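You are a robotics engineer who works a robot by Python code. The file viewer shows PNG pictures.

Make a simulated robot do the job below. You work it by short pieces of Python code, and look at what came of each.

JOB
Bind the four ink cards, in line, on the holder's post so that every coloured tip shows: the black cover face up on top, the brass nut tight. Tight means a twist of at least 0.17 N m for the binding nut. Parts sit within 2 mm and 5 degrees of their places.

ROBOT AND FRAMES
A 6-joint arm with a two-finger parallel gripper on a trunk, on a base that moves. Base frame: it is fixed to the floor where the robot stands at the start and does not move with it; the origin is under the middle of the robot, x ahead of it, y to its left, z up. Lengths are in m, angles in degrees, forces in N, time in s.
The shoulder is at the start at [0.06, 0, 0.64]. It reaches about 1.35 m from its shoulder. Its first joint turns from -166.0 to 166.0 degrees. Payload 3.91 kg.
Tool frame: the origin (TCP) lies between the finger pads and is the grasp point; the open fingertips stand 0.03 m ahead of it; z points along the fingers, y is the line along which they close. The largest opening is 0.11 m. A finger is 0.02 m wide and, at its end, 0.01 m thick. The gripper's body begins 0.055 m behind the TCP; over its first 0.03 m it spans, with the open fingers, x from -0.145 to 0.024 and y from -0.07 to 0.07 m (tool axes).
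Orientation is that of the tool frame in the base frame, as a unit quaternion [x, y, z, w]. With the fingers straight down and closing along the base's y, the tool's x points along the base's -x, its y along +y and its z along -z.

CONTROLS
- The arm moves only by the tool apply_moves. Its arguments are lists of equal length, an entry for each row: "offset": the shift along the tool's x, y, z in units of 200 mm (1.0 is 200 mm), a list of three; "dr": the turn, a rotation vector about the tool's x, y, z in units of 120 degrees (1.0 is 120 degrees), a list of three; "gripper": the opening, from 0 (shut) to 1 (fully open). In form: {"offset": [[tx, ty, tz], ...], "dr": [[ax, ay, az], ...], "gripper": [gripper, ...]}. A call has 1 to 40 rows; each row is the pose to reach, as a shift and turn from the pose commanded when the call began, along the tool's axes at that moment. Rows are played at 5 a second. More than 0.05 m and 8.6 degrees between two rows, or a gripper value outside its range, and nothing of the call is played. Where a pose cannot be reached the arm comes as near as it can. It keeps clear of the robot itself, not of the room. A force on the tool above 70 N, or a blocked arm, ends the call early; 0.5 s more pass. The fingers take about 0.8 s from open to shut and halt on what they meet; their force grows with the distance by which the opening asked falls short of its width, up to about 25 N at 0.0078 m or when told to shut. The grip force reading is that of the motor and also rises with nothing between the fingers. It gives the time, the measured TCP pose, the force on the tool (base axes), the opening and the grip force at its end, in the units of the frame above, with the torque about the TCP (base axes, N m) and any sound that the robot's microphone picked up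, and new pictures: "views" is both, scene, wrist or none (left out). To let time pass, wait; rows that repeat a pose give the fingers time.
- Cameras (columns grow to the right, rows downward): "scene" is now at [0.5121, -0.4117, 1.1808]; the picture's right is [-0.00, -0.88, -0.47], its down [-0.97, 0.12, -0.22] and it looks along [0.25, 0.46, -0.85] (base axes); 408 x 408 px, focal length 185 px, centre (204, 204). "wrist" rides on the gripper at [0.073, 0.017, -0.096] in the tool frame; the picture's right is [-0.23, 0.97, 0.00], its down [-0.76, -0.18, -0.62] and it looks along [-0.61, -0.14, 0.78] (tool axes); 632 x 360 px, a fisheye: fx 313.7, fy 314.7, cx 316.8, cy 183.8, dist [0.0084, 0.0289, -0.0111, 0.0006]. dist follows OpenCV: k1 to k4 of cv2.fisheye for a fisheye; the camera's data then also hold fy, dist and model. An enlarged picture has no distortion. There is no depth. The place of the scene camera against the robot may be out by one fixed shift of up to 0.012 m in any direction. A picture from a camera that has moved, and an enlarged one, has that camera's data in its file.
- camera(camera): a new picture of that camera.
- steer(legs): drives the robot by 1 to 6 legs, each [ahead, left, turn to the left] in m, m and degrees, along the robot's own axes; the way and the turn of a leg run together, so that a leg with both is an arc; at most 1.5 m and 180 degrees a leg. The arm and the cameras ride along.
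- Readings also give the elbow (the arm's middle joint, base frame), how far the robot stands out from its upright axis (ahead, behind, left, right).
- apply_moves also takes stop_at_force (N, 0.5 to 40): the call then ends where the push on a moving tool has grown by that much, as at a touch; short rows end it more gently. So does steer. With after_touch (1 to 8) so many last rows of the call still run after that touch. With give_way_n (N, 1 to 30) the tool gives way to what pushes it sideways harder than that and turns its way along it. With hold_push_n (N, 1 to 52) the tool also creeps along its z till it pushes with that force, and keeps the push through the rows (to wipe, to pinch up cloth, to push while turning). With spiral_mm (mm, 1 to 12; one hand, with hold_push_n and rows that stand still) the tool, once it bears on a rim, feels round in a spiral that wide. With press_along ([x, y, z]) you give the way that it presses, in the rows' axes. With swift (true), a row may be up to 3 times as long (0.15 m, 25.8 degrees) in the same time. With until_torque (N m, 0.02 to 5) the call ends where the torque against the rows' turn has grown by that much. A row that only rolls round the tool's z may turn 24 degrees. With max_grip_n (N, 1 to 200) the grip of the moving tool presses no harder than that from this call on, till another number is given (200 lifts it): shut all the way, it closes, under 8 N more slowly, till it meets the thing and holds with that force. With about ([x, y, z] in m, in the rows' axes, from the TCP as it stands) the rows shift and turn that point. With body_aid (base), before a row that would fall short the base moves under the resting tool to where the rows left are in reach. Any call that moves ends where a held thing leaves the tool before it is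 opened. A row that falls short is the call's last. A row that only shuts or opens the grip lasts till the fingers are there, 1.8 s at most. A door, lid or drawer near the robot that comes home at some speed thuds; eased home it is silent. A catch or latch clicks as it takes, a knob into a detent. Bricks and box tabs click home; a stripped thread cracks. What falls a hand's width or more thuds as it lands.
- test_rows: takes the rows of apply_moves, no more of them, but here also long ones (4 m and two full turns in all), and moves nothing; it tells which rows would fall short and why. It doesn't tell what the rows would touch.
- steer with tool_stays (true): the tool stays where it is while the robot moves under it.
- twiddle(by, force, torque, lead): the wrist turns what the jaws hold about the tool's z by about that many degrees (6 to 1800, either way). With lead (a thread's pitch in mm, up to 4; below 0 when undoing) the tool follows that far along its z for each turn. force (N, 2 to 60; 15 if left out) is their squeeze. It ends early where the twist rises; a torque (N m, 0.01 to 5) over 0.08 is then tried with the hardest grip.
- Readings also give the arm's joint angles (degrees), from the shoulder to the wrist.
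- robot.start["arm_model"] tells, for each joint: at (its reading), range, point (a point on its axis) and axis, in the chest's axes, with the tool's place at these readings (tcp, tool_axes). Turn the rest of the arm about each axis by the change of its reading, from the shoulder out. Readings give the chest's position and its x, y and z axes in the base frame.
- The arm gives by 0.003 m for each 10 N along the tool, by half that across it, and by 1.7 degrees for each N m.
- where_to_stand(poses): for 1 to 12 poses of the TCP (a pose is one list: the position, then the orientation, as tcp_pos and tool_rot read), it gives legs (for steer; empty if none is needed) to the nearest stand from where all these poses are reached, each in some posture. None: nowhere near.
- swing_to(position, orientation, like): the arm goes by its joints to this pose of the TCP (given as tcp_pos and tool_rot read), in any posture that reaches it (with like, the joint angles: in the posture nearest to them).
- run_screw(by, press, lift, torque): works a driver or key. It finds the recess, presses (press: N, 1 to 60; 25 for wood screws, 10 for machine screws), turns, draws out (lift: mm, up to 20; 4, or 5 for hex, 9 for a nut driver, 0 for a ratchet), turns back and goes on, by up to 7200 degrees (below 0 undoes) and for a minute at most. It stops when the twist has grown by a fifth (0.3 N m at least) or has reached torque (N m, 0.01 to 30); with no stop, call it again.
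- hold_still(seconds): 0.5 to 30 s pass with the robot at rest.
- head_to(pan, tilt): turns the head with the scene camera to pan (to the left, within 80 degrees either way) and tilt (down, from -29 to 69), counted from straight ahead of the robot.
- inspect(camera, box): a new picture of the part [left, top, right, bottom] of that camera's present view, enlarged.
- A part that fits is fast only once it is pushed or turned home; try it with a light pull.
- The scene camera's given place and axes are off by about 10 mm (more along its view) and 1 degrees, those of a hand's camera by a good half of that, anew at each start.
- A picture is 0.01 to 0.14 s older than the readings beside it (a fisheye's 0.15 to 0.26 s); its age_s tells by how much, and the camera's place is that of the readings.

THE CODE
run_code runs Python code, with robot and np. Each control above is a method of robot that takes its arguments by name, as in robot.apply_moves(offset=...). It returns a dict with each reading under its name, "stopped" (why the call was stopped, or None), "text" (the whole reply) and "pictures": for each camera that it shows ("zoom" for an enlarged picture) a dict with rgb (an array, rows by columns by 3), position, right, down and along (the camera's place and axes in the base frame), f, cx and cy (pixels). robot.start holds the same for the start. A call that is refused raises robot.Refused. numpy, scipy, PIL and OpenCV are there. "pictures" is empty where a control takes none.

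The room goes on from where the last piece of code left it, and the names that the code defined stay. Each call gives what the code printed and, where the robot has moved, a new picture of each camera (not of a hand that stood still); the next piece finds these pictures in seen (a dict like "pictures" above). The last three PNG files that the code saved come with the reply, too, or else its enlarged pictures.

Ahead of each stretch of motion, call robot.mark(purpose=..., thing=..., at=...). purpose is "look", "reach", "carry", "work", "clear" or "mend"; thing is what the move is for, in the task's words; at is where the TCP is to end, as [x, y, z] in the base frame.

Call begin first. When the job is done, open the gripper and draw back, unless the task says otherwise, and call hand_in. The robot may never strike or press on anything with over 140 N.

Request:
begin()

```text
The code runs in /workdir/runs/start0.
time: 0.0
tcp_pos: [0.3736, -0.461, 1.1452]
tool_rot: [0.0, 1.0, 0.0, 0.0]
contact_force: [-0.4, 0.6, 1.1]
ft_torque: [0.02, 0.0, -0.02]
gripper_width: 0.11
finger_force: 0.0
joint angles: [56.0, -2.6, 0.0, 85.0, 0.0, 97.5, -56.0]
elbow: [0.0682, -0.0148, 1.2351]
robot x, y, heading: [-0.0058, -0.0001, 0.3]
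stands out: [0.521, 0.305, 0.305, 0.532]
chest position: [0.061, 0.0003, 0.6391]
chest axes: [[1.0, 0.0, -0.002], [0.0, 1.0, 0.0015], [0.002, -0.0015, 1.0]]
head pan, tilt: [28.2, -14.6]
at 0 s; pictures: scene, wrist
```

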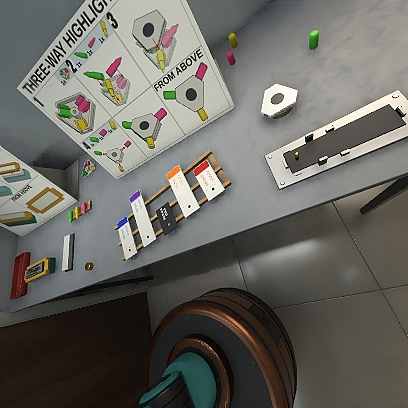

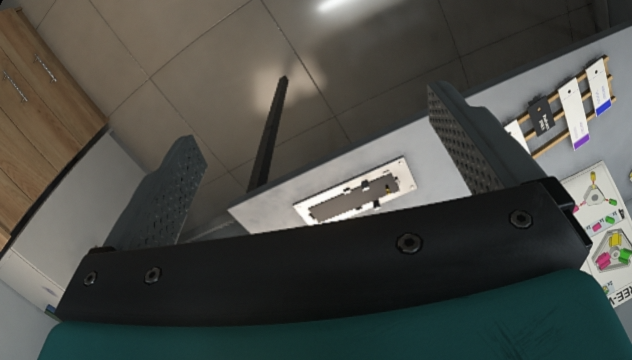

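```python
from PIL import Image
import numpy as np, cv2
s=robot.start
print(s.keys())
for k,v in s.items():
    if k not in('pictures','text'): print(k,v)
for c,p in s['pictures'].items():
    print(c,{k:v for k,v in p.items() if k!='rgb'})
z1=robot.inspect(camera='scene',box=[105,140,245,280])
z2=robot.inspect(camera='scene',box=[258,70,408,220])
z3=robot.inspect(camera='scene',box=[0,180,130,310])
print(z1['text'])
print({k:v for k,v in z1['pictures']['zoom'].items() if k!='rgb'}, z1['pictures']['zoom']['rgb'].shape)
```

```text
dict_keys(['stopped', 'text', 'time', 'tcp_pos', 'tool_rot', 'contact_force', 'ft_torque', 'gripper_width', 'finger_force', 'joint angles', 'elbow', 'robot x, y, heading', 'stands out', 'chest position', 'chest axes', 'head pan, tilt', 'pictures', 'arm_model'])
stopped None
time 0.0
tcp_pos [0.3736, -0.461, 1.1452]
tool_rot [0.0, 1.0, 0.0, 0.0]
contact_force [-0.4, 0.6, 1.1]
ft_torque [0.02, 0.0, -0.02]
gripper_width 0.11
finger_force 0.0
joint angles [56.0, -2.6, 0.0, 85.0, 0.0, 97.5, -56.0]
elbow [0.0682, -0.0148, 1.2351]
robot x, y, heading [-0.0058, -0.0001, 0.3]
stands out [0.521, 0.305, 0.305, 0.532]
chest position [0.061, 0.0003, 0.6391]
chest axes [[1.0, 0.0, -0.002], [0.0, 1.0, 0.0015], [0.002, -0.0015, 1.0]]
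head pan, tilt [28.2, -14.6]
arm_model {'at': [55.97, -2.61, 0.0, 85.04, 0.02, 97.5, -55.98], 'range': [[-164.0, 164.0], [-84.0, 118.0], [0.0, 0.0], [2.0, 147.0], [-164.0, 164.0], [-115.0, 115.0], [-172.0, 172.0]], 'point': [[-0.001, 0.0007, -0.1494], [-0.0013, 0.001, 0.0006], [-0.0061, 0.0079, 0.1783], [0.0083, -0.0141, 0.595], [0.1019, -0.1528, 0.6643], [0.3083, -0.4584, 0.7141], [0.3085, -0.4586, 0.6441]], 'axis': [[0.002, -0.0015, -1.0], [0.8287, 0.5596, 0.0008], [0.0, 0.0, 0.0], [0.8287, 0.5596, 0.0008], [0.5545, -0.8213, 0.134], [0.8287, 0.5597, 0.0011], [0.0029, -0.0022, -1.0]], 'slides': [False, False, False, False, False, False, False], 'tcp': [0.3089, -0.4589, 0.5091], 'tool_axes': [[-1.0, -0.0001, -0.0029], [-0.0001, 1.0, -0.0022], [0.0029, -0.0022, -1.0]]}
scene {'position': array([ 0.5121, -0.4117,  1.1808]), 'right': array([-4.000e-04, -8.808e-01, -4.736e-01]), 'down': array([-0.9679,  0.1194, -0.2213]), 'along': array([ 0.2515,  0.4583, -0.8525]), 'f': 184.9, 'cx': 204.0, 'cy': 204.0, 'age_s': 0.042}
wrist {'position': array([ 0.3023, -0.4474,  1.2415]), 'right': array([2.262e-01, 9.741e-01, 1.000e-04]), 'down': array([ 0.7623, -0.1771,  0.6225]), 'along': array([ 0.6064, -0.1407, -0.7826]), 'f': 313.7, 'cx': 316.8, 'cy': 183.8, 'fy': 314.7, 'dist': array([ 0.0084,  0.0289, -0.0111,  0.0006]), 'model': 'fisheye', 'age_s': 0.205}
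2.91 times; it has an f, cx and cy of its own
{'position': array([ 0.5121, -0.4117,  1.1808]), 'right': array([-4.000e-04, -8.808e-01, -4.736e-01]), 'down': array([-0.9679,  0.1194, -0.2213]), 'along': array([ 0.2515,  0.4583, -0.8525]), 'f': 538.9, 'cx': 288.5, 'cy': 186.5, 'age_s': 0.042} (408, 408, 3)
at 0 s; pictures: 002_zoom.png, 003_zoom.png, 004_zoom.png
```

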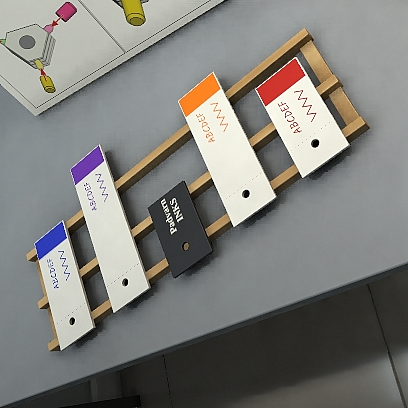

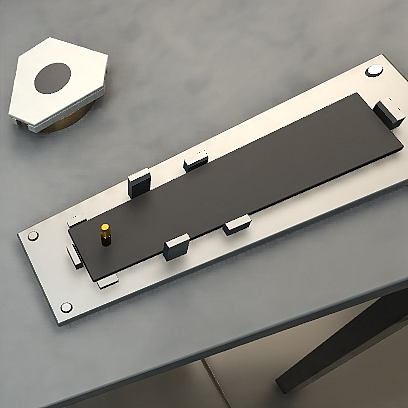

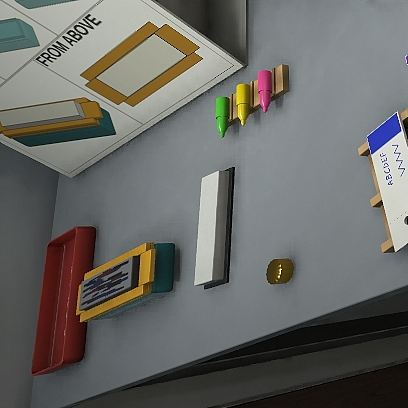

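```python
def zoom(cam,box,name=None,scale=2):
    z=robot.inspect(camera=cam,box=box)['pictures']['zoom']
    if name:
        im=Image.fromarray(z['rgb']); im=im.resize((im.width*scale,im.height*scale),Image.LANCZOS); im.save(name)
    return z
za=zoom('scene',[262,125,332,195],'a.png')
zb=zoom('scene',[335,85,405,155],'b.png')
zc=zoom('scene',[70,245,110,285],'c.png')
```

```text
at 0 s; pictures: a.png, b.png, c.png
```

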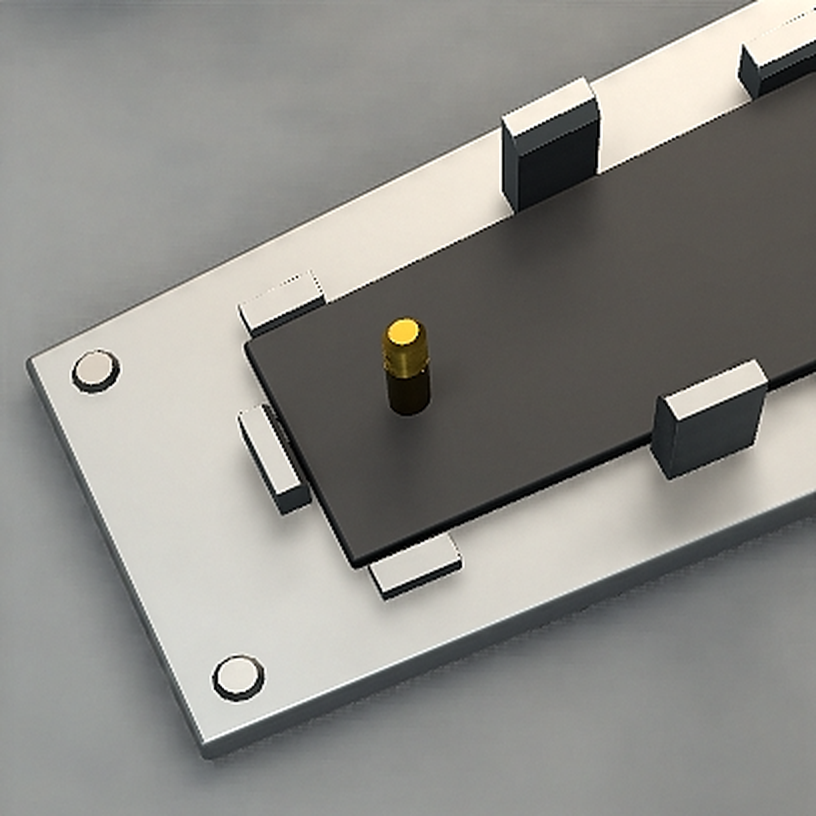

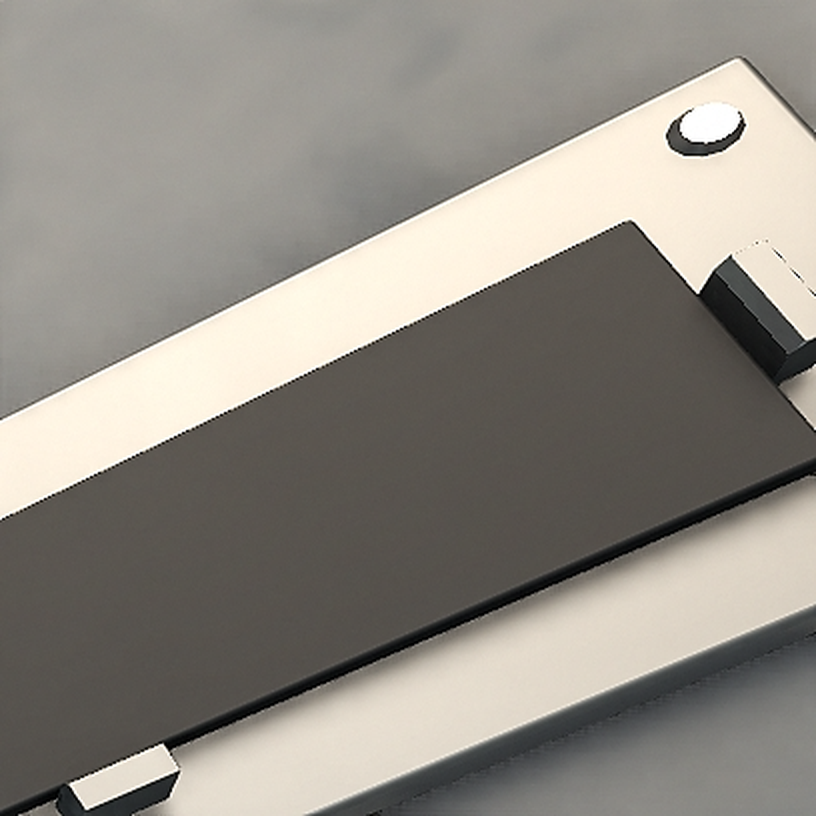

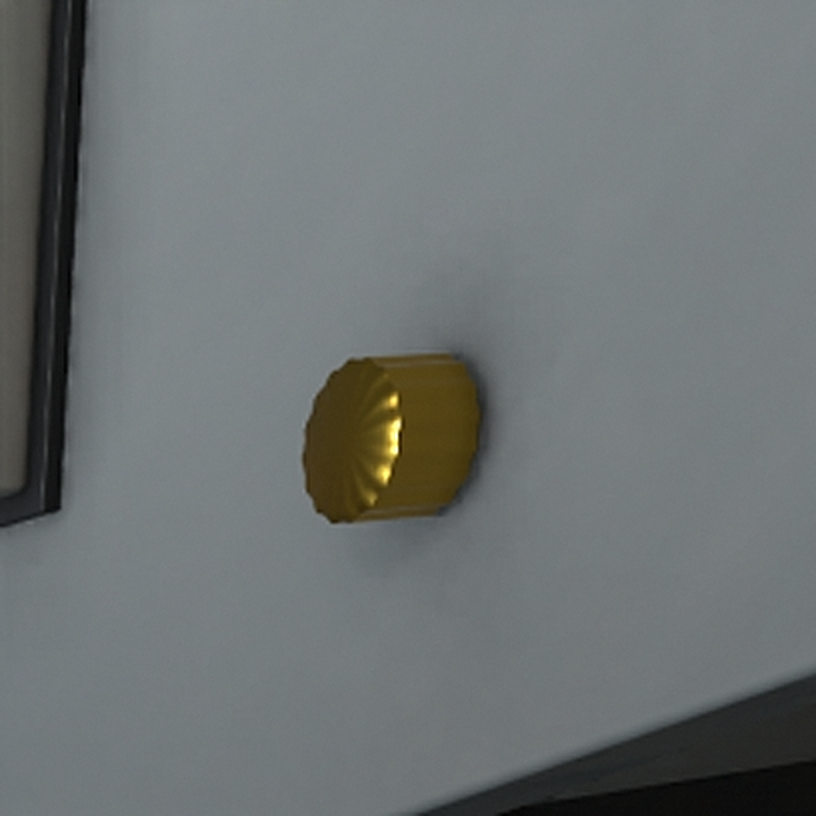

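```python
wa=zoom('wrist',[285,140,425,240],'a.png')
wb=zoom('wrist',[495,45,625,165],'b.png')
zd=zoom('scene',[150,150,230,230],'c.png')
for z in (wa,wb): print({k:v for k,v in z.items() if k!='rgb'}, z['rgb'].shape)
```

```text
{'position': array([ 0.3023, -0.4474,  1.2415]), 'right': array([2.262e-01, 9.741e-01, 1.000e-04]), 'down': array([ 0.7623, -0.1771,  0.6225]), 'along': array([ 0.6064, -0.1407, -0.7826]), 'f': 1357.5, 'cx': 139.3, 'cy': 287.3, 'age_s': 0.205} (632, 632, 3)
{'position': array([ 0.3023, -0.4474,  1.2415]), 'right': array([2.262e-01, 9.741e-01, 1.000e-04]), 'down': array([ 0.7623, -0.1771,  0.6225]), 'along': array([ 0.6064, -0.1407, -0.7826]), 'f': 673.3, 'cx': -427.6, 'cy': 576.0, 'age_s': 0.205} (632, 632, 3)
at 0 s; pictures: a.png, b.png, c.png
```

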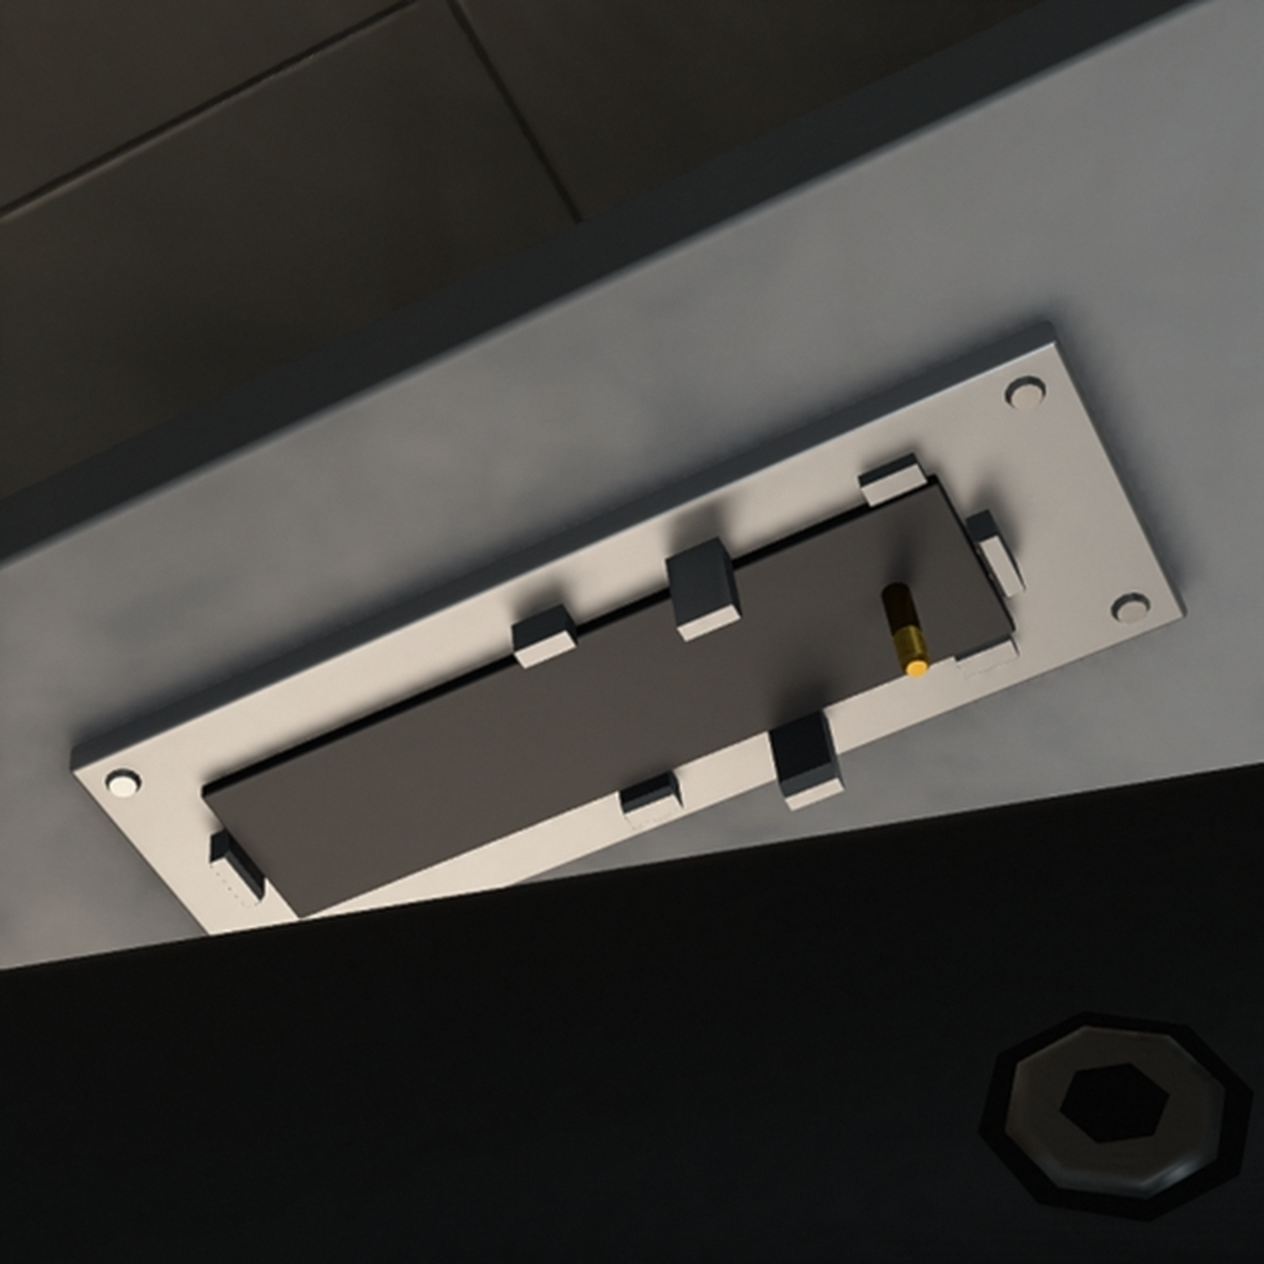

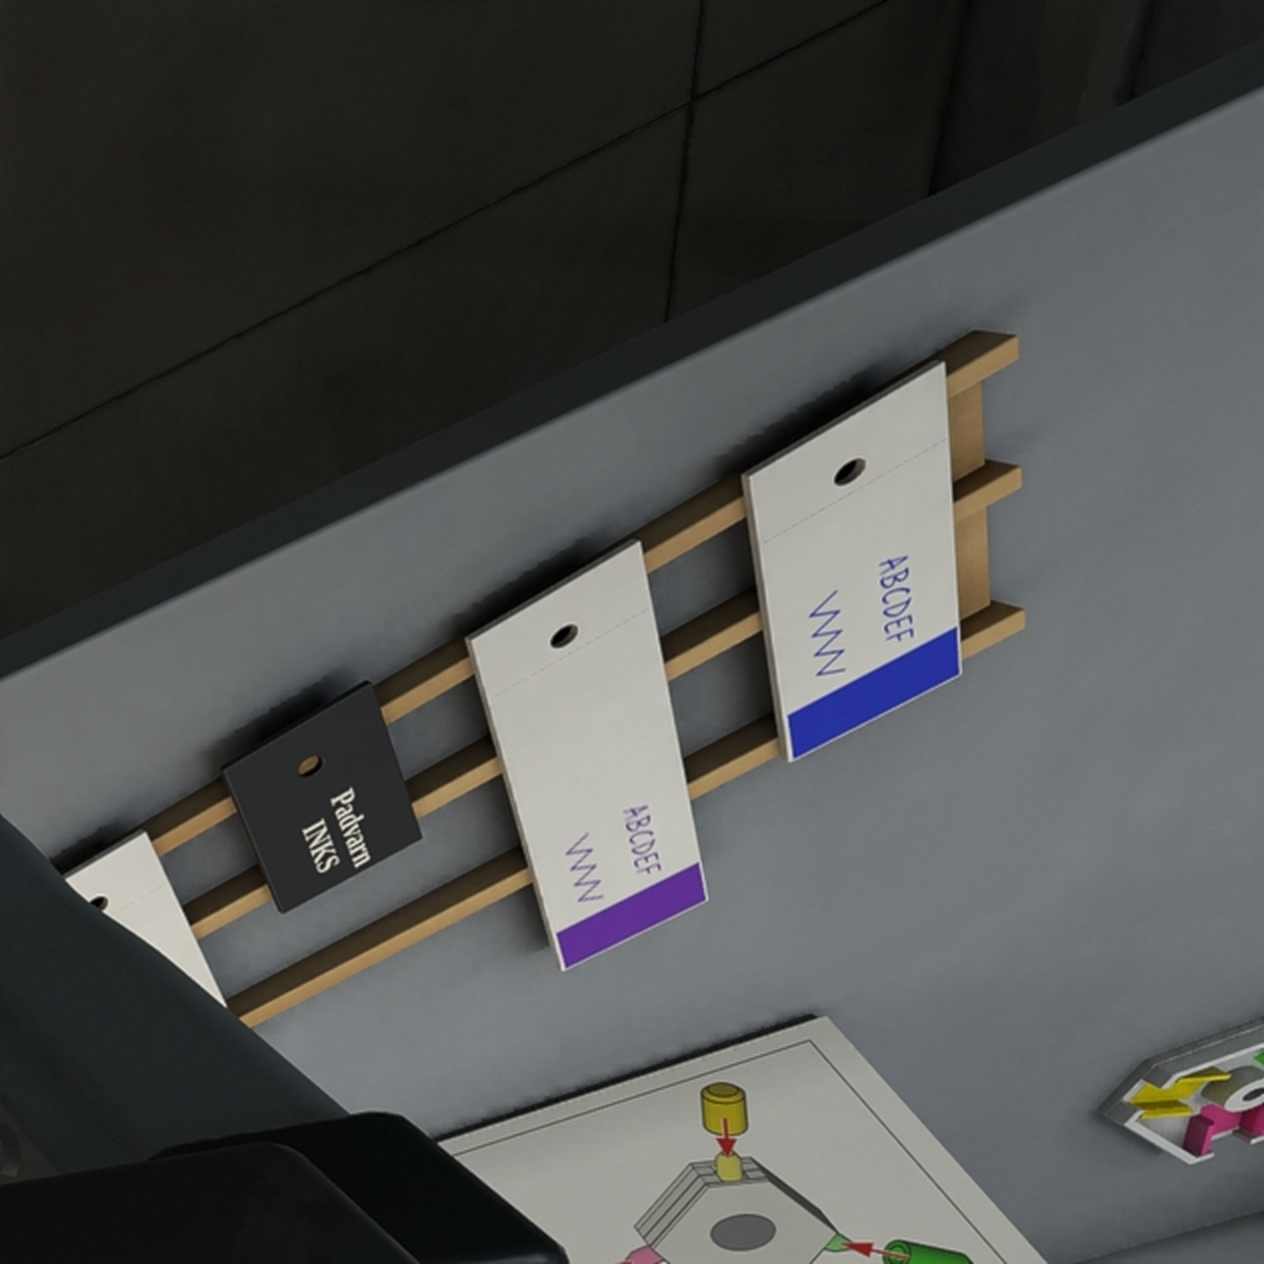

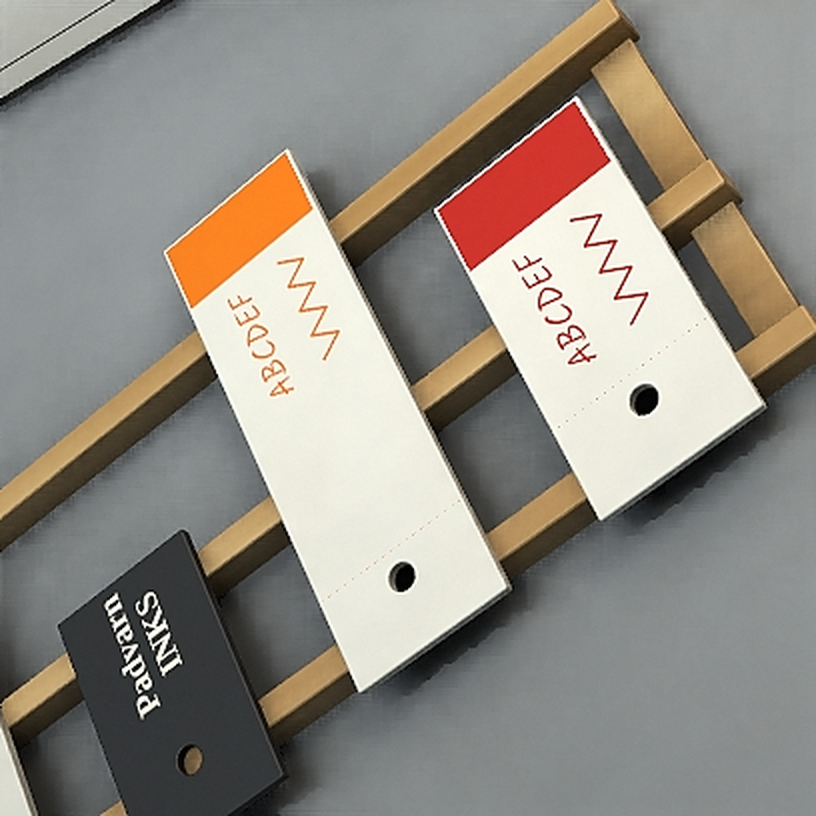

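```python
def ray(p,u,v):
    if p.get('model')=='fisheye':
        K=np.array([[p['f'],0,p['cx']],[0,p['fy'],p['cy']],[0,0,1.]])
        x,y=cv2.fisheye.undistortPoints(np.array([[[u,v]]],float),K,np.array(p['dist'],float))[0,0]
    else:
        x=(u-p['cx'])/p['f']; y=(v-p['cy'])/p['f']
    d=x*np.array(p['right'])+y*np.array(p['down'])+np.array(p['along'])
    return np.array(p['position']),d/np.linalg.norm(d)
def tri(*rs):
    A=np.zeros((3,3));b=np.zeros(3)
    for o,d in rs:
        M=np.eye(3)-np.outer(d,d);A+=M;b+=M@o
    X=np.linalg.solve(A,b)
    return X,[np.linalg.norm((np.eye(3)-np.outer(d,d))@(X-o)) for o,d in rs]
def onz(p,u,v,z):
    o,d=ray(p,u,v); return o+d*(z-o[2])/d[2]
def proj(p,X):
    v=np.array(X)-p['position']; x,y,z=v@p['right'],v@p['down'],v@p['along']
    if p.get('model')=='fisheye':
        r=np.hypot(x,y); th=np.arctan2(r,z); k=p['dist']; td=th*(1+k[0]*th**2+k[1]*th**4+k[2]*th**6+k[3]*th**8)
        return np.array([p['cx']+p['f']*td*x/r,p['cy']+p['fy']*td*y/r])
    return np.array([p['cx']+p['f']*x/z,p['cy']+p['f']*y/z])
np.set_printoptions(precision=4,suppress=True,linewidth=150)
for n,a,ua,b,ub in [('post',za,(403,331),wa,(917,668)),('s1',za,(95,369),wa,(1131,609)),('s2',za,(238,675),wa,(1026,394)),
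 ('c1',za,(247,343),wa,(1013,630)),('c2',za,(355,560),wa,(935,484)),('c3',zb,(631,221),wa,(301,918)),
 ('kh',zd,(189,760),wb,(310,766)),('oh',zd,(402,576),wb,(98,903)),('kc',zd,(58,624),wb,(421,838)),('kc2',zd,(185,530),wb,(284,912))]:
    print(n,tri(ray(a,ua[0]/2,ua[1]/2),ray(b,ub[0]/2,ub[1]/2)))
```

```text
post (array([ 0.6948, -0.4089,  0.8101]), [np.float64(0.008778250683307374), np.float64(0.008778250683307294)])
s1 (array([ 0.7225, -0.356 ,  0.77  ]), [np.float64(0.008011869117125427), np.float64(0.008011869117125368)])
s2 (array([ 0.652 , -0.3764,  0.7778]), [np.float64(0.007626745943891974), np.float64(0.007626745943891831)])
c1 (array([ 0.7153, -0.3839,  0.7794]), [np.float64(0.008452156525832418), np.float64(0.008452156525832408)])
c2 (array([ 0.6673, -0.3976,  0.7836]), [np.float64(0.007983676110441559), np.float64(0.00798367611044128)])
c3 (array([ 0.7408, -0.5506,  0.813 ]), [np.float64(0.010163585798362157), np.float64(0.010163585798362053)])
kh (array([ 0.5868, -0.0801,  0.7733]), [np.float64(0.00032224809914987784), np.float64(0.00032224809914984255)])
oh (array([ 0.6335, -0.1408,  0.7653]), [np.float64(0.0016622426252722827), np.float64(0.0016622426252723252)])
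kc (array([ 0.6318, -0.0245,  0.7671]), [np.float64(0.0012147305571319432), np.float64(0.0012147305571319023)])
kc2 (array([ 0.6569, -0.0647,  0.7625]), [np.float64(0.0004795980575132759), np.float64(0.0004795980575133235)])
at 0 s; pictures: none, as the robot has not moved
```

```python
def mosaic(cam,box,step):
    zs=[]
    for v in np.arange(box[1],box[3],step-4):
        for u in np.arange(box[0],box[2],step-4):
            W,H=(408,408) if cam=='scene' else (632,360)
            u0=min(u,W-step);v0=min(v,H-step)
            zs.append(robot.inspect(camera=cam,box=[int(u0),int(v0),int(u0+step),int(v0+step)])['pictures']['zoom'])
    return zs
def rect(zs,origin,ex,ey,W,H,res):
    # image col along ex, row along ey
    jj,ii=np.meshgrid(np.arange(W),np.arange(H))
    P=np.array(origin)+res*(jj[...,None]*np.array(ex)+ii[...,None]*np.array(ey))
    out=np.zeros((H,W,3),np.uint8);best=np.full((H,W),1e9)
    for p in zs:
        v=P-p['position'];zz=v@p['along']
        u=p['cx']+p['f']*(v@p['right'])/zz; w=p['cy']+p['f']*(v@p['down'])/zz
        h,wd=p['rgb'].shape[:2]
        sc=np.maximum(abs(u-wd/2)/(wd/2),abs(w-h/2)/(h/2))
        m=(sc<0.99)&(sc<best)&(zz>0)
        im=cv2.remap(p['rgb'],(u-0.5).astype(np.float32),(w-0.5).astype(np.float32),cv2.INTER_CUBIC)
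        out[m]=im[m];best[m]=sc[m]
    return out
S0=mosaic('scene',[60,80,400,290],68)
print(len(S0))
im=rect(S0,[0.9,0.40,0.77],[0,-1,0],[-1,0,0],1600,900,0.0007)
Image.fromarray(im).save('a.png')
W0=mosaic('wrist',[285,140,425,240],64)+mosaic('wrist',[495,45,625,165],64)
print(len(W0),W0[0]['f'])
```

```text
24
12 2357.6
at 0 s; pictures: a.png
```

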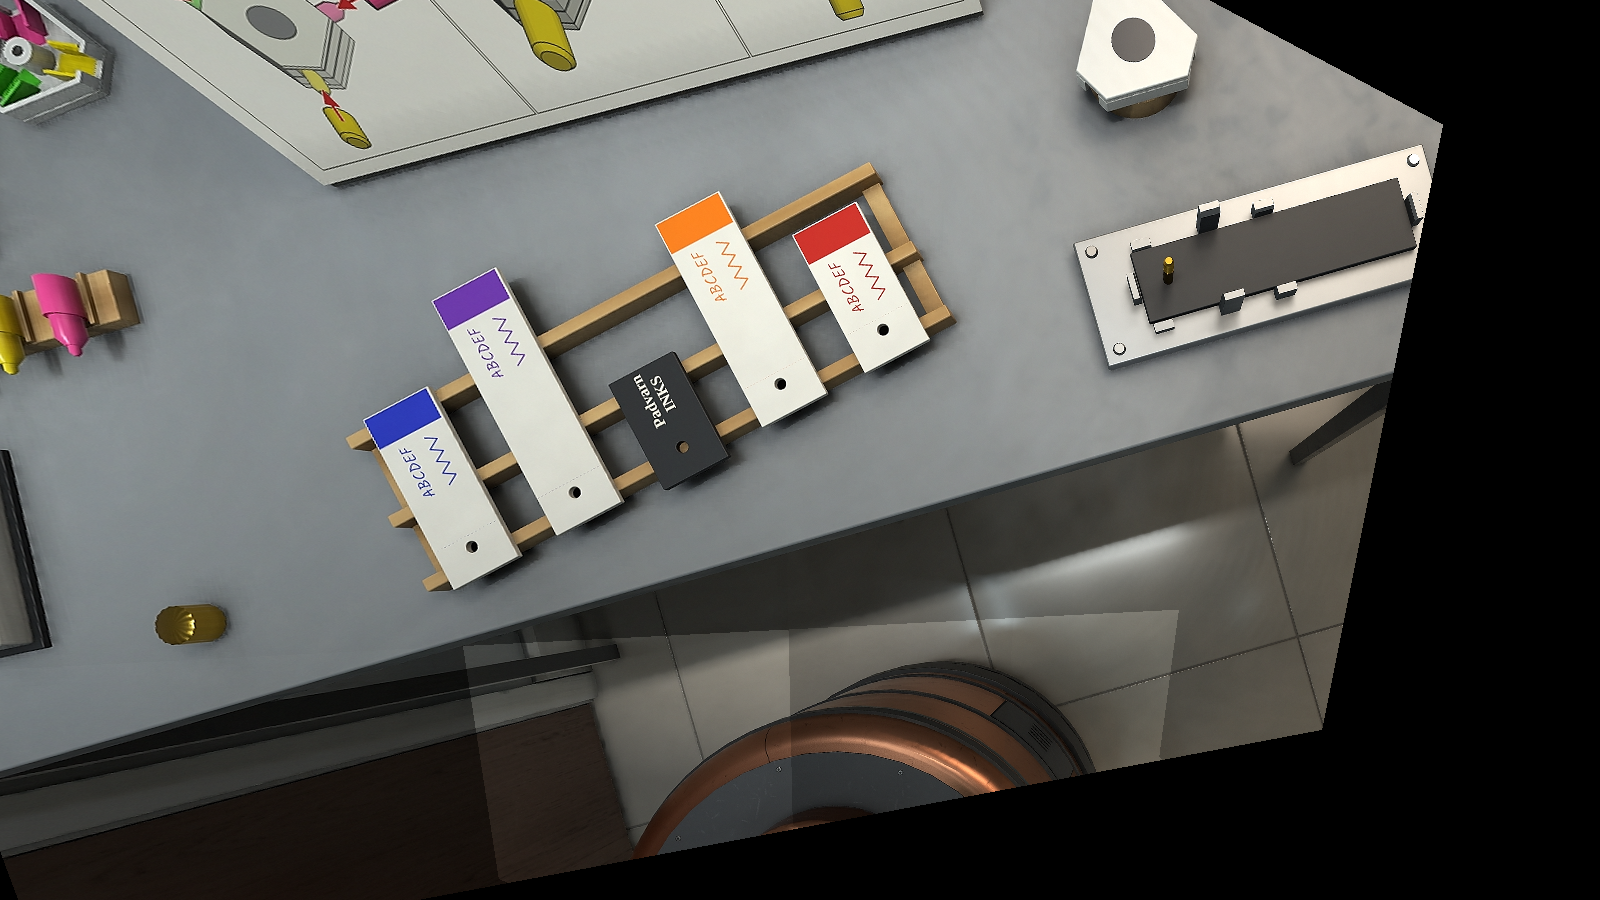

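```python
fL0=zoom('wrist',[140,115,230,205],'a.png',1.5 and 2)
fR0=zoom('wrist',[405,65,495,155],'b.png',2)
from scipy.spatial.transform import Rotation as Ro
R0=Ro.from_quat(s['tool_rot']).as_matrix();p0=np.array(s['tcp_pos'])
for z,sg in((fL0,-1),(fR0,1)):
    for x in(-0.01,0.01):
        print(sg,x,2*proj(z,p0+R0@np.array([x,sg*0.055,0.03])))
w=s['pictures']['wrist']
print(R0.T@(w['position']-p0),R0.T@w['right'],R0.T@w['down'],R0.T@w['along'])
```

```text
-1 -0.01 [1182.2332  838.2364]
-1 0.01 [980.4881 456.8431]
1 -0.01 [410.4116 968.0194]
1 0.01 [422.694  524.4353]
[ 0.0713  0.0136 -0.0963] [-0.2262  0.9741 -0.0001] [-0.7623 -0.1771 -0.6225] [-0.6064 -0.1407  0.7826]
at 0 s; pictures: a.png, b.png
```

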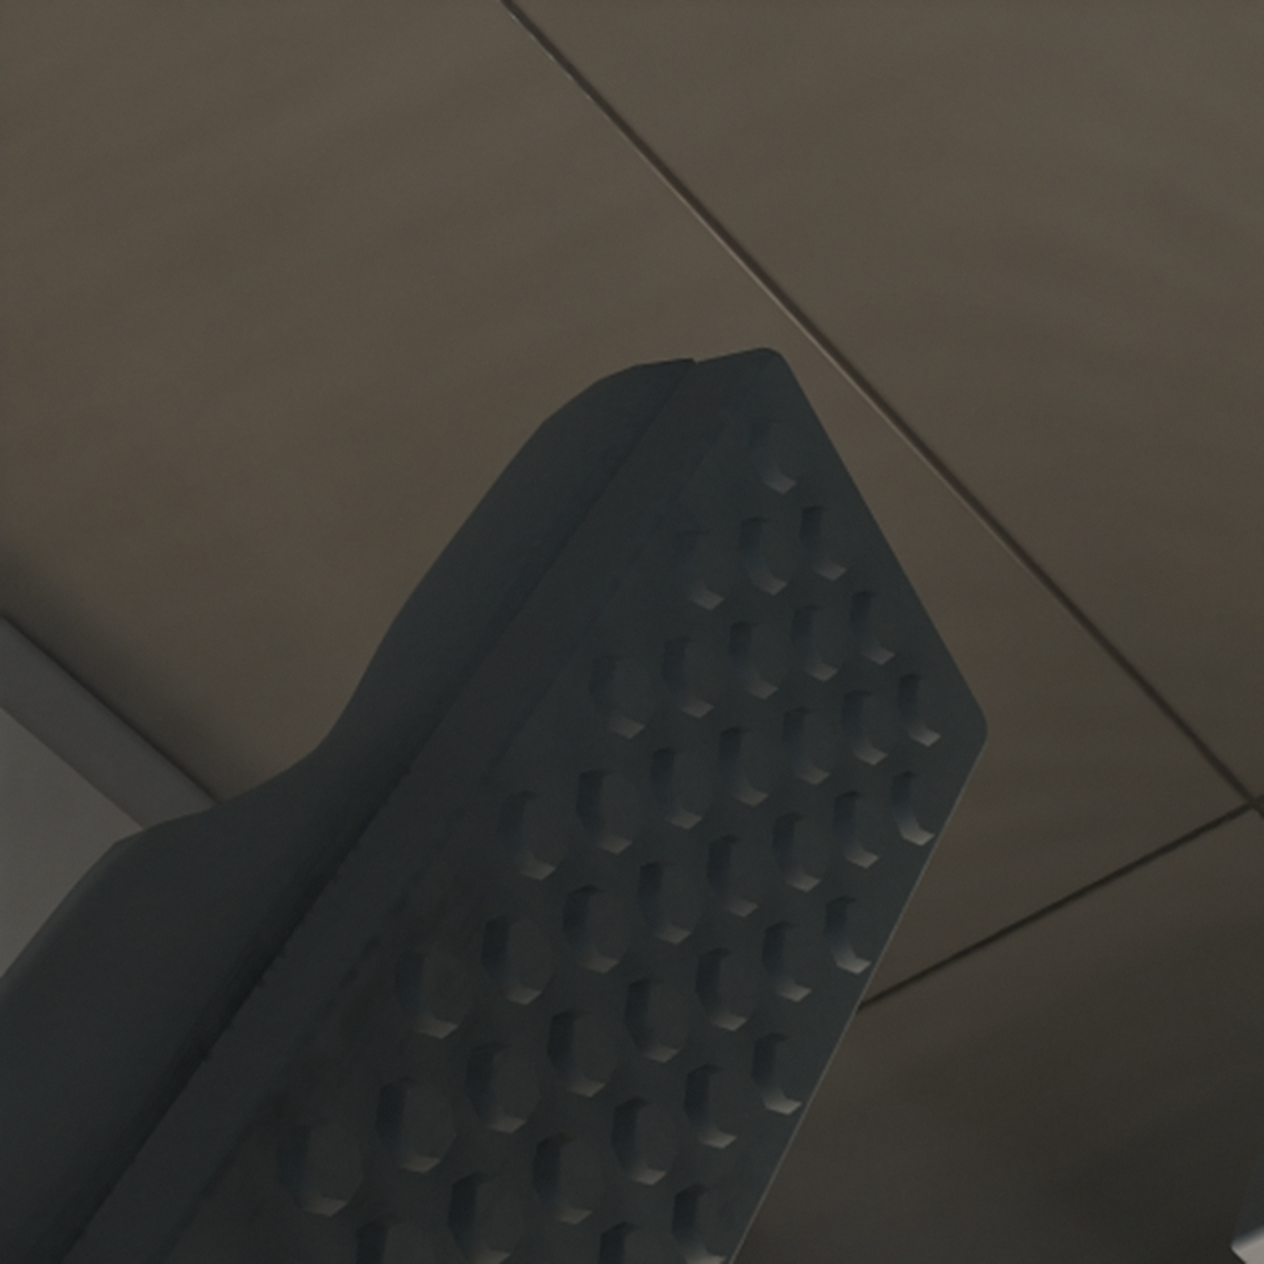

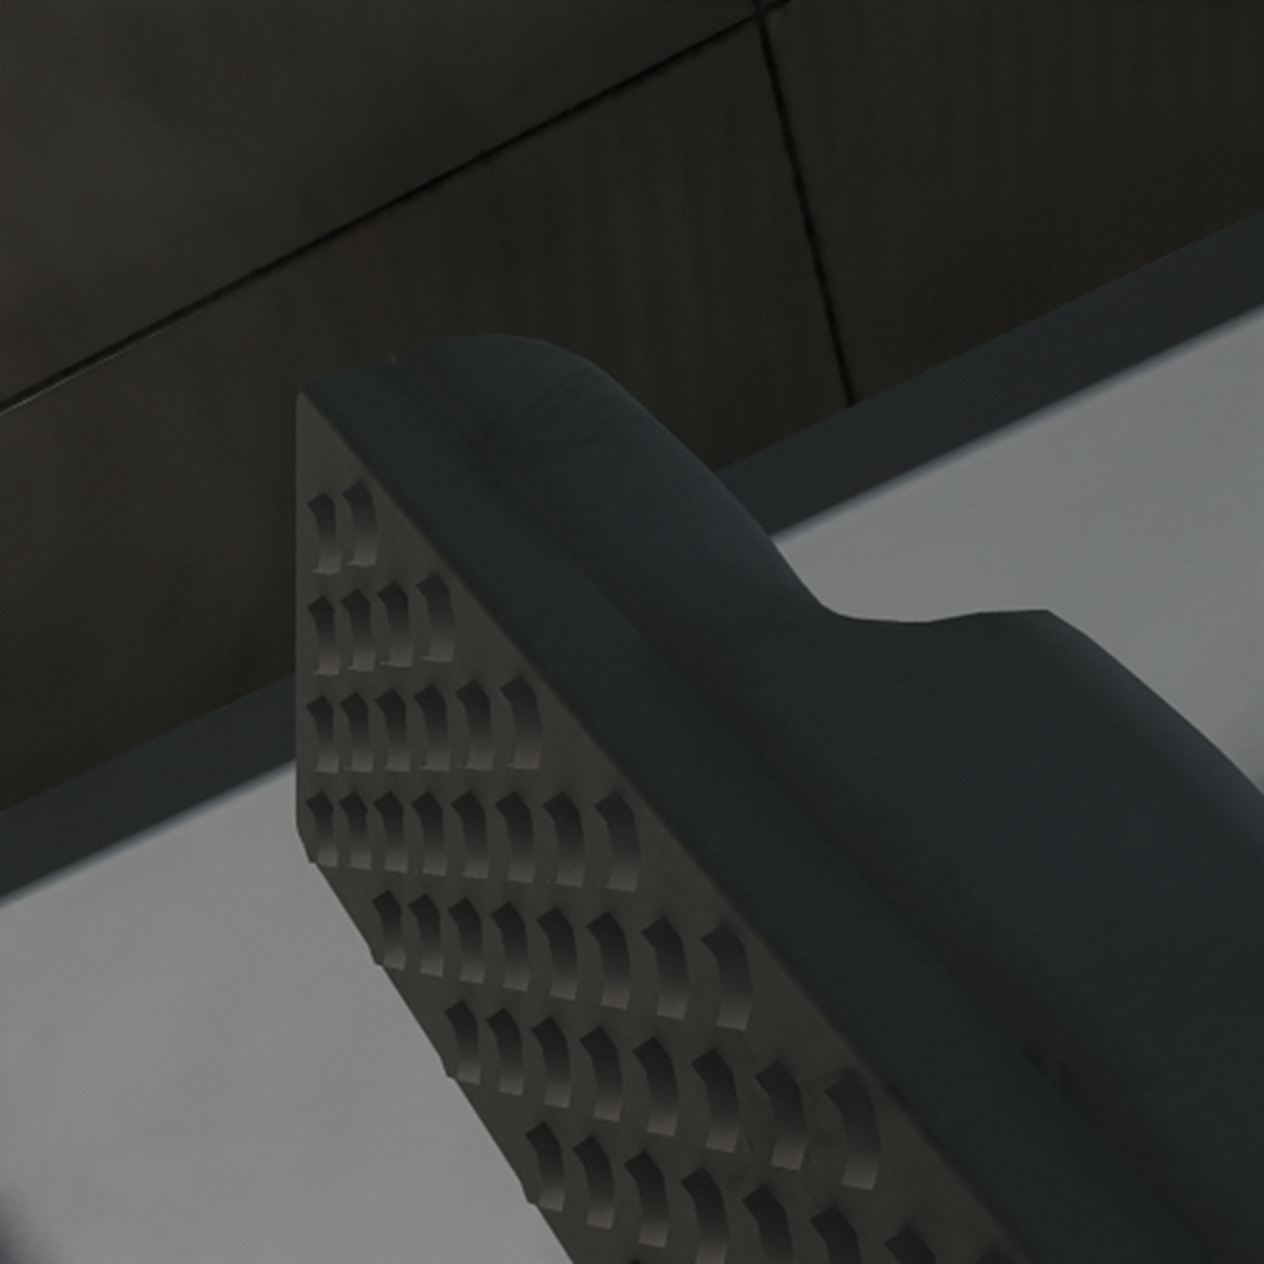

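```python
from scipy.spatial.transform import Slerp
RD=np.diag([-1.,1,-1])
def Ryaw(a): return Ro.from_euler('z',a,degrees=True).as_matrix()@RD
def pose(r): return np.array(r['tcp_pos']),Ro.from_quat(r['tool_rot']).as_matrix()
def yawof(R): return np.degrees(np.arctan2(-R[1,0],-R[0,0]))
ST=dict(p=p0.copy(),R=R0.copy(),g=1.0,r=s)
LOG=[]
def mkrows(P,Rs,G,ref=None):
    pc,Rc=ref or (ST['p'],ST['R'])
    return dict(offset=[list(map(float,Rc.T@(p-pc)/0.2)) for p in P],
                dr=[list(map(float,Ro.from_matrix(Rc.T@R).as_rotvec(degrees=True)/120)) for R in Rs],
                gripper=[float(np.clip(g,0,1)) for g in G])
def show(r):
    p,R=pose(r)
    print('t',r['time'],'stopped',r['stopped'],'tcp',p,'yaw %.2f'%yawof(R),'z',R[:,2],'cmd',ST['p'],'%.2f'%yawof(ST['R']),'\n  F',r['contact_force'],'T',r['ft_torque'],'w',r['gripper_width'],'ff',r['finger_force'],'q',r['joint angles'])
def play(P,Rs,G,**kw):
    r=robot.apply_moves(**mkrows(P,Rs,G),**kw)
    ST.update(p=np.array(P[-1]),R=Rs[-1],g=G[-1],r=r)
    if r['stopped']:
        ST['p'],ST['R']=pose(r)
    LOG.append(r); show(r)
    if 'sound' in r: print('SOUND',r['sound'])
    return r
def path(wps,vmax=0.04,wmax=7.0,nmin=3,blend=0.04):
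    # wps: list of (pos,yaw,grip); smooth polyline with rounded corners and eased ends
    Q=[np.r_[ST['p'],yawof(ST['R']),ST['g']]]+[np.r_[np.array(p,float),y,g] for p,y,g in wps]
    Q=np.array(Q)
    def d(a,b): return max(np.linalg.norm(a[:3]-b[:3])/vmax,abs(a[3]-b[3])/wmax,1e-6)
    pts=[Q[0]]
    for i in range(1,len(Q)-1):
        la=np.linalg.norm(Q[i,:3]-Q[i-1,:3]);lb=np.linalg.norm(Q[i,:3]-Q[i+1,:3])
        a=Q[i]+(Q[i-1]-Q[i])*min(0.5,blend/max(la,1e-6)); b=Q[i]+(Q[i+1]-Q[i])*min(0.5,blend/max(lb,1e-6))
        for t in np.linspace(0,1,12): pts.append((1-t)**2*a+2*t*(1-t)*Q[i]+t*t*b)
    pts.append(Q[-1]);pts=np.array(pts)
    L=np.r_[0,np.cumsum([d(pts[i],pts[i+1]) for i in range(len(pts)-1)])]
    n=nmin
    while True:
        v=np.array([min(1,(k+0.7)/3,(n-k-0.3)/3) for k in range(n)])
        if v.sum()>=L[-1]: break
        n+=1
    ss=np.cumsum(v)/v.sum()*L[-1]
    X=np.array([np.interp(ss,L,pts[:,k]) for k in range(5)]).T
    return [x[:3] for x in X],[Ryaw(x[3]) for x in X],[x[4] for x in X]
def go(wps,vmax=0.04,wmax=7.0,nmin=3,blend=0.04,**kw):
    return play(*path(wps,vmax,wmax,nmin,blend),**kw)
t=robot.test_rows(**mkrows([np.array(p) for p in([0.5,-0.25,1.02],[0.565,0.0,0.9],[0.565,0,0.79],[0.6,-0.1,0.88],[0.7,-0.42,0.86],[0.7,-0.42,0.79],[0.6,-0.1,0.88],[0.46,0.27,0.79])],[Ryaw(a) for a in(14,28,28,0,-75,-75,-20,0)],[0.6]*8))
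print(t['text'])
VW={0:dict(r=s,w=W0+[wa,wb],fing=[fL0,fR0],full=s['pictures']['wrist'])}
robot.mark(purpose='reach',thing='purple ink card',at=[0.565,0.003,0.80])
r=go([([0.49,-0.24,1.02],14,0.64)],views='both')
print(r['text'])
```

```text
every row is in reach
t 3.2 stopped None tcp [ 0.4902 -0.2409  1.0213] yaw 13.89 z [ 0.  0. -1.] cmd [ 0.49 -0.24  1.02] 14.00 
  F [-0.5, 0.1, -0.1] T [-0.02, 0.03, -0.01] w 0.0718 ff 0.1 q [29.3, -10.2, 0.0, 105.3, 0.1, 84.7, -43.4]
time: 3.2
tcp_pos: [0.4902, -0.2409, 1.0213]
tool_rot: [-0.121, 0.993, 0.0, 0.0]
contact_force: [-0.5, 0.1, -0.1]
ft_torque: [-0.02, 0.03, -0.01]
gripper_width: 0.0718
finger_force: 0.1
joint angles: [29.3, -10.2, 0.0, 105.3, 0.1, 84.7, -43.4]
elbow: [0.008, 0.026, 1.2313]
joints allow a turn about the tool's z of: [210.0, -120.0]
robot x, y, heading: [-0.0058, -0.0001, 0.3]
stands out: [0.632, 0.305, 0.305, 0.305]
chest position: [0.0607, -0.0002, 0.6402]
chest axes: [[1.0, 0.0, -0.002], [0.0, 1.0, 0.0006], [0.002, -0.0006, 1.0]]
head pan, tilt: [28.2, -14.6]
at 3 s; pictures: scene, wrist
```

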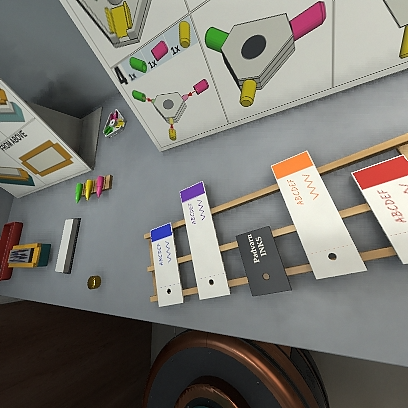

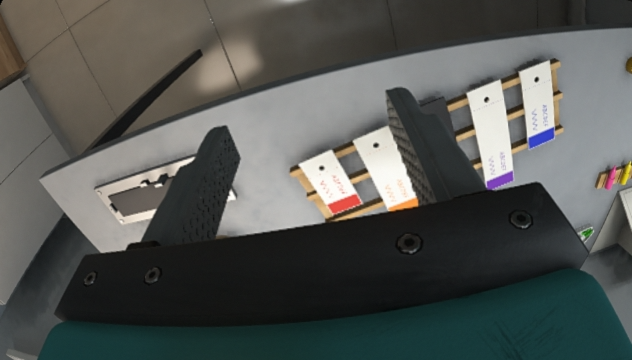

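```python
def intool(r,pic):
    p,R=pose(r); return R.T@(pic['position']-p),R.T@pic['right'],R.T@pic['down'],R.T@pic['along']
for rr in (s,r):
    for c in('scene','wrist'): print(c,*intool(rr,rr['pictures'][c]))
for c in('scene','wrist'): print(c,*intool(r,seen[c]))
r1=robot.camera(camera='wrist'); print(r1.keys(), r1['text'])
S1=mosaic('scene',[75,140,408,320],68)
W1=mosaic('wrist',[85,145,250,235],64)+mosaic('wrist',[280,45,632,225],64)
fL1=zoom('wrist',[175,105,265,195],'a.png',1)
fR1=zoom('wrist',[360,70,450,160],'b.png',1)
VW[1]=dict(r=r,w=W1,s=S1,fing=[fL1,fR1],full=seen['wrist']); VW[0]['s']=S0
print(*intool(r,fL1))
im=rect(W1,[0.8,0.15,0.77],[0,-1,0],[-1,0,0],1600,700,0.0005)
Image.fromarray(im).save('c.png')
```

```text
scene [-0.1385  0.0493 -0.0356] [ 0.0004 -0.8808  0.4736] [0.9679 0.1194 0.2213] [-0.2515  0.4583  0.8525]
wrist [ 0.0713  0.0136 -0.0963] [-0.2262  0.9741 -0.0001] [-0.7623 -0.1771 -0.6225] [-0.6064 -0.1407  0.7826]
scene [-0.1383  0.0516 -0.0363] [-0.0035 -0.8812  0.4726] [0.9678 0.116  0.2234] [-0.2517  0.4582  0.8525]
wrist [ 0.0725  0.0161 -0.0966] [-0.2233  0.9748  0.001 ] [-0.7622 -0.1739 -0.6235] [-0.6076 -0.1399  0.7818]
scene [-0.1383  0.0516 -0.0363] [-0.0035 -0.8812  0.4726] [0.9678 0.116  0.2234] [-0.2517  0.4582  0.8525]
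wrist [ 0.0725  0.0161 -0.0966] [-0.2233  0.9748  0.001 ] [-0.7622 -0.1739 -0.6235] [-0.6076 -0.1399  0.7818]
dict_keys(['stopped', 'text', 'taken', 'pictures']) taken
[ 0.0725  0.0161 -0.0966] [-0.2233  0.9748  0.001 ] [-0.7622 -0.1739 -0.6235] [-0.6076 -0.1399  0.7818]
at 3 s; pictures: a.png, b.png, c.png
```

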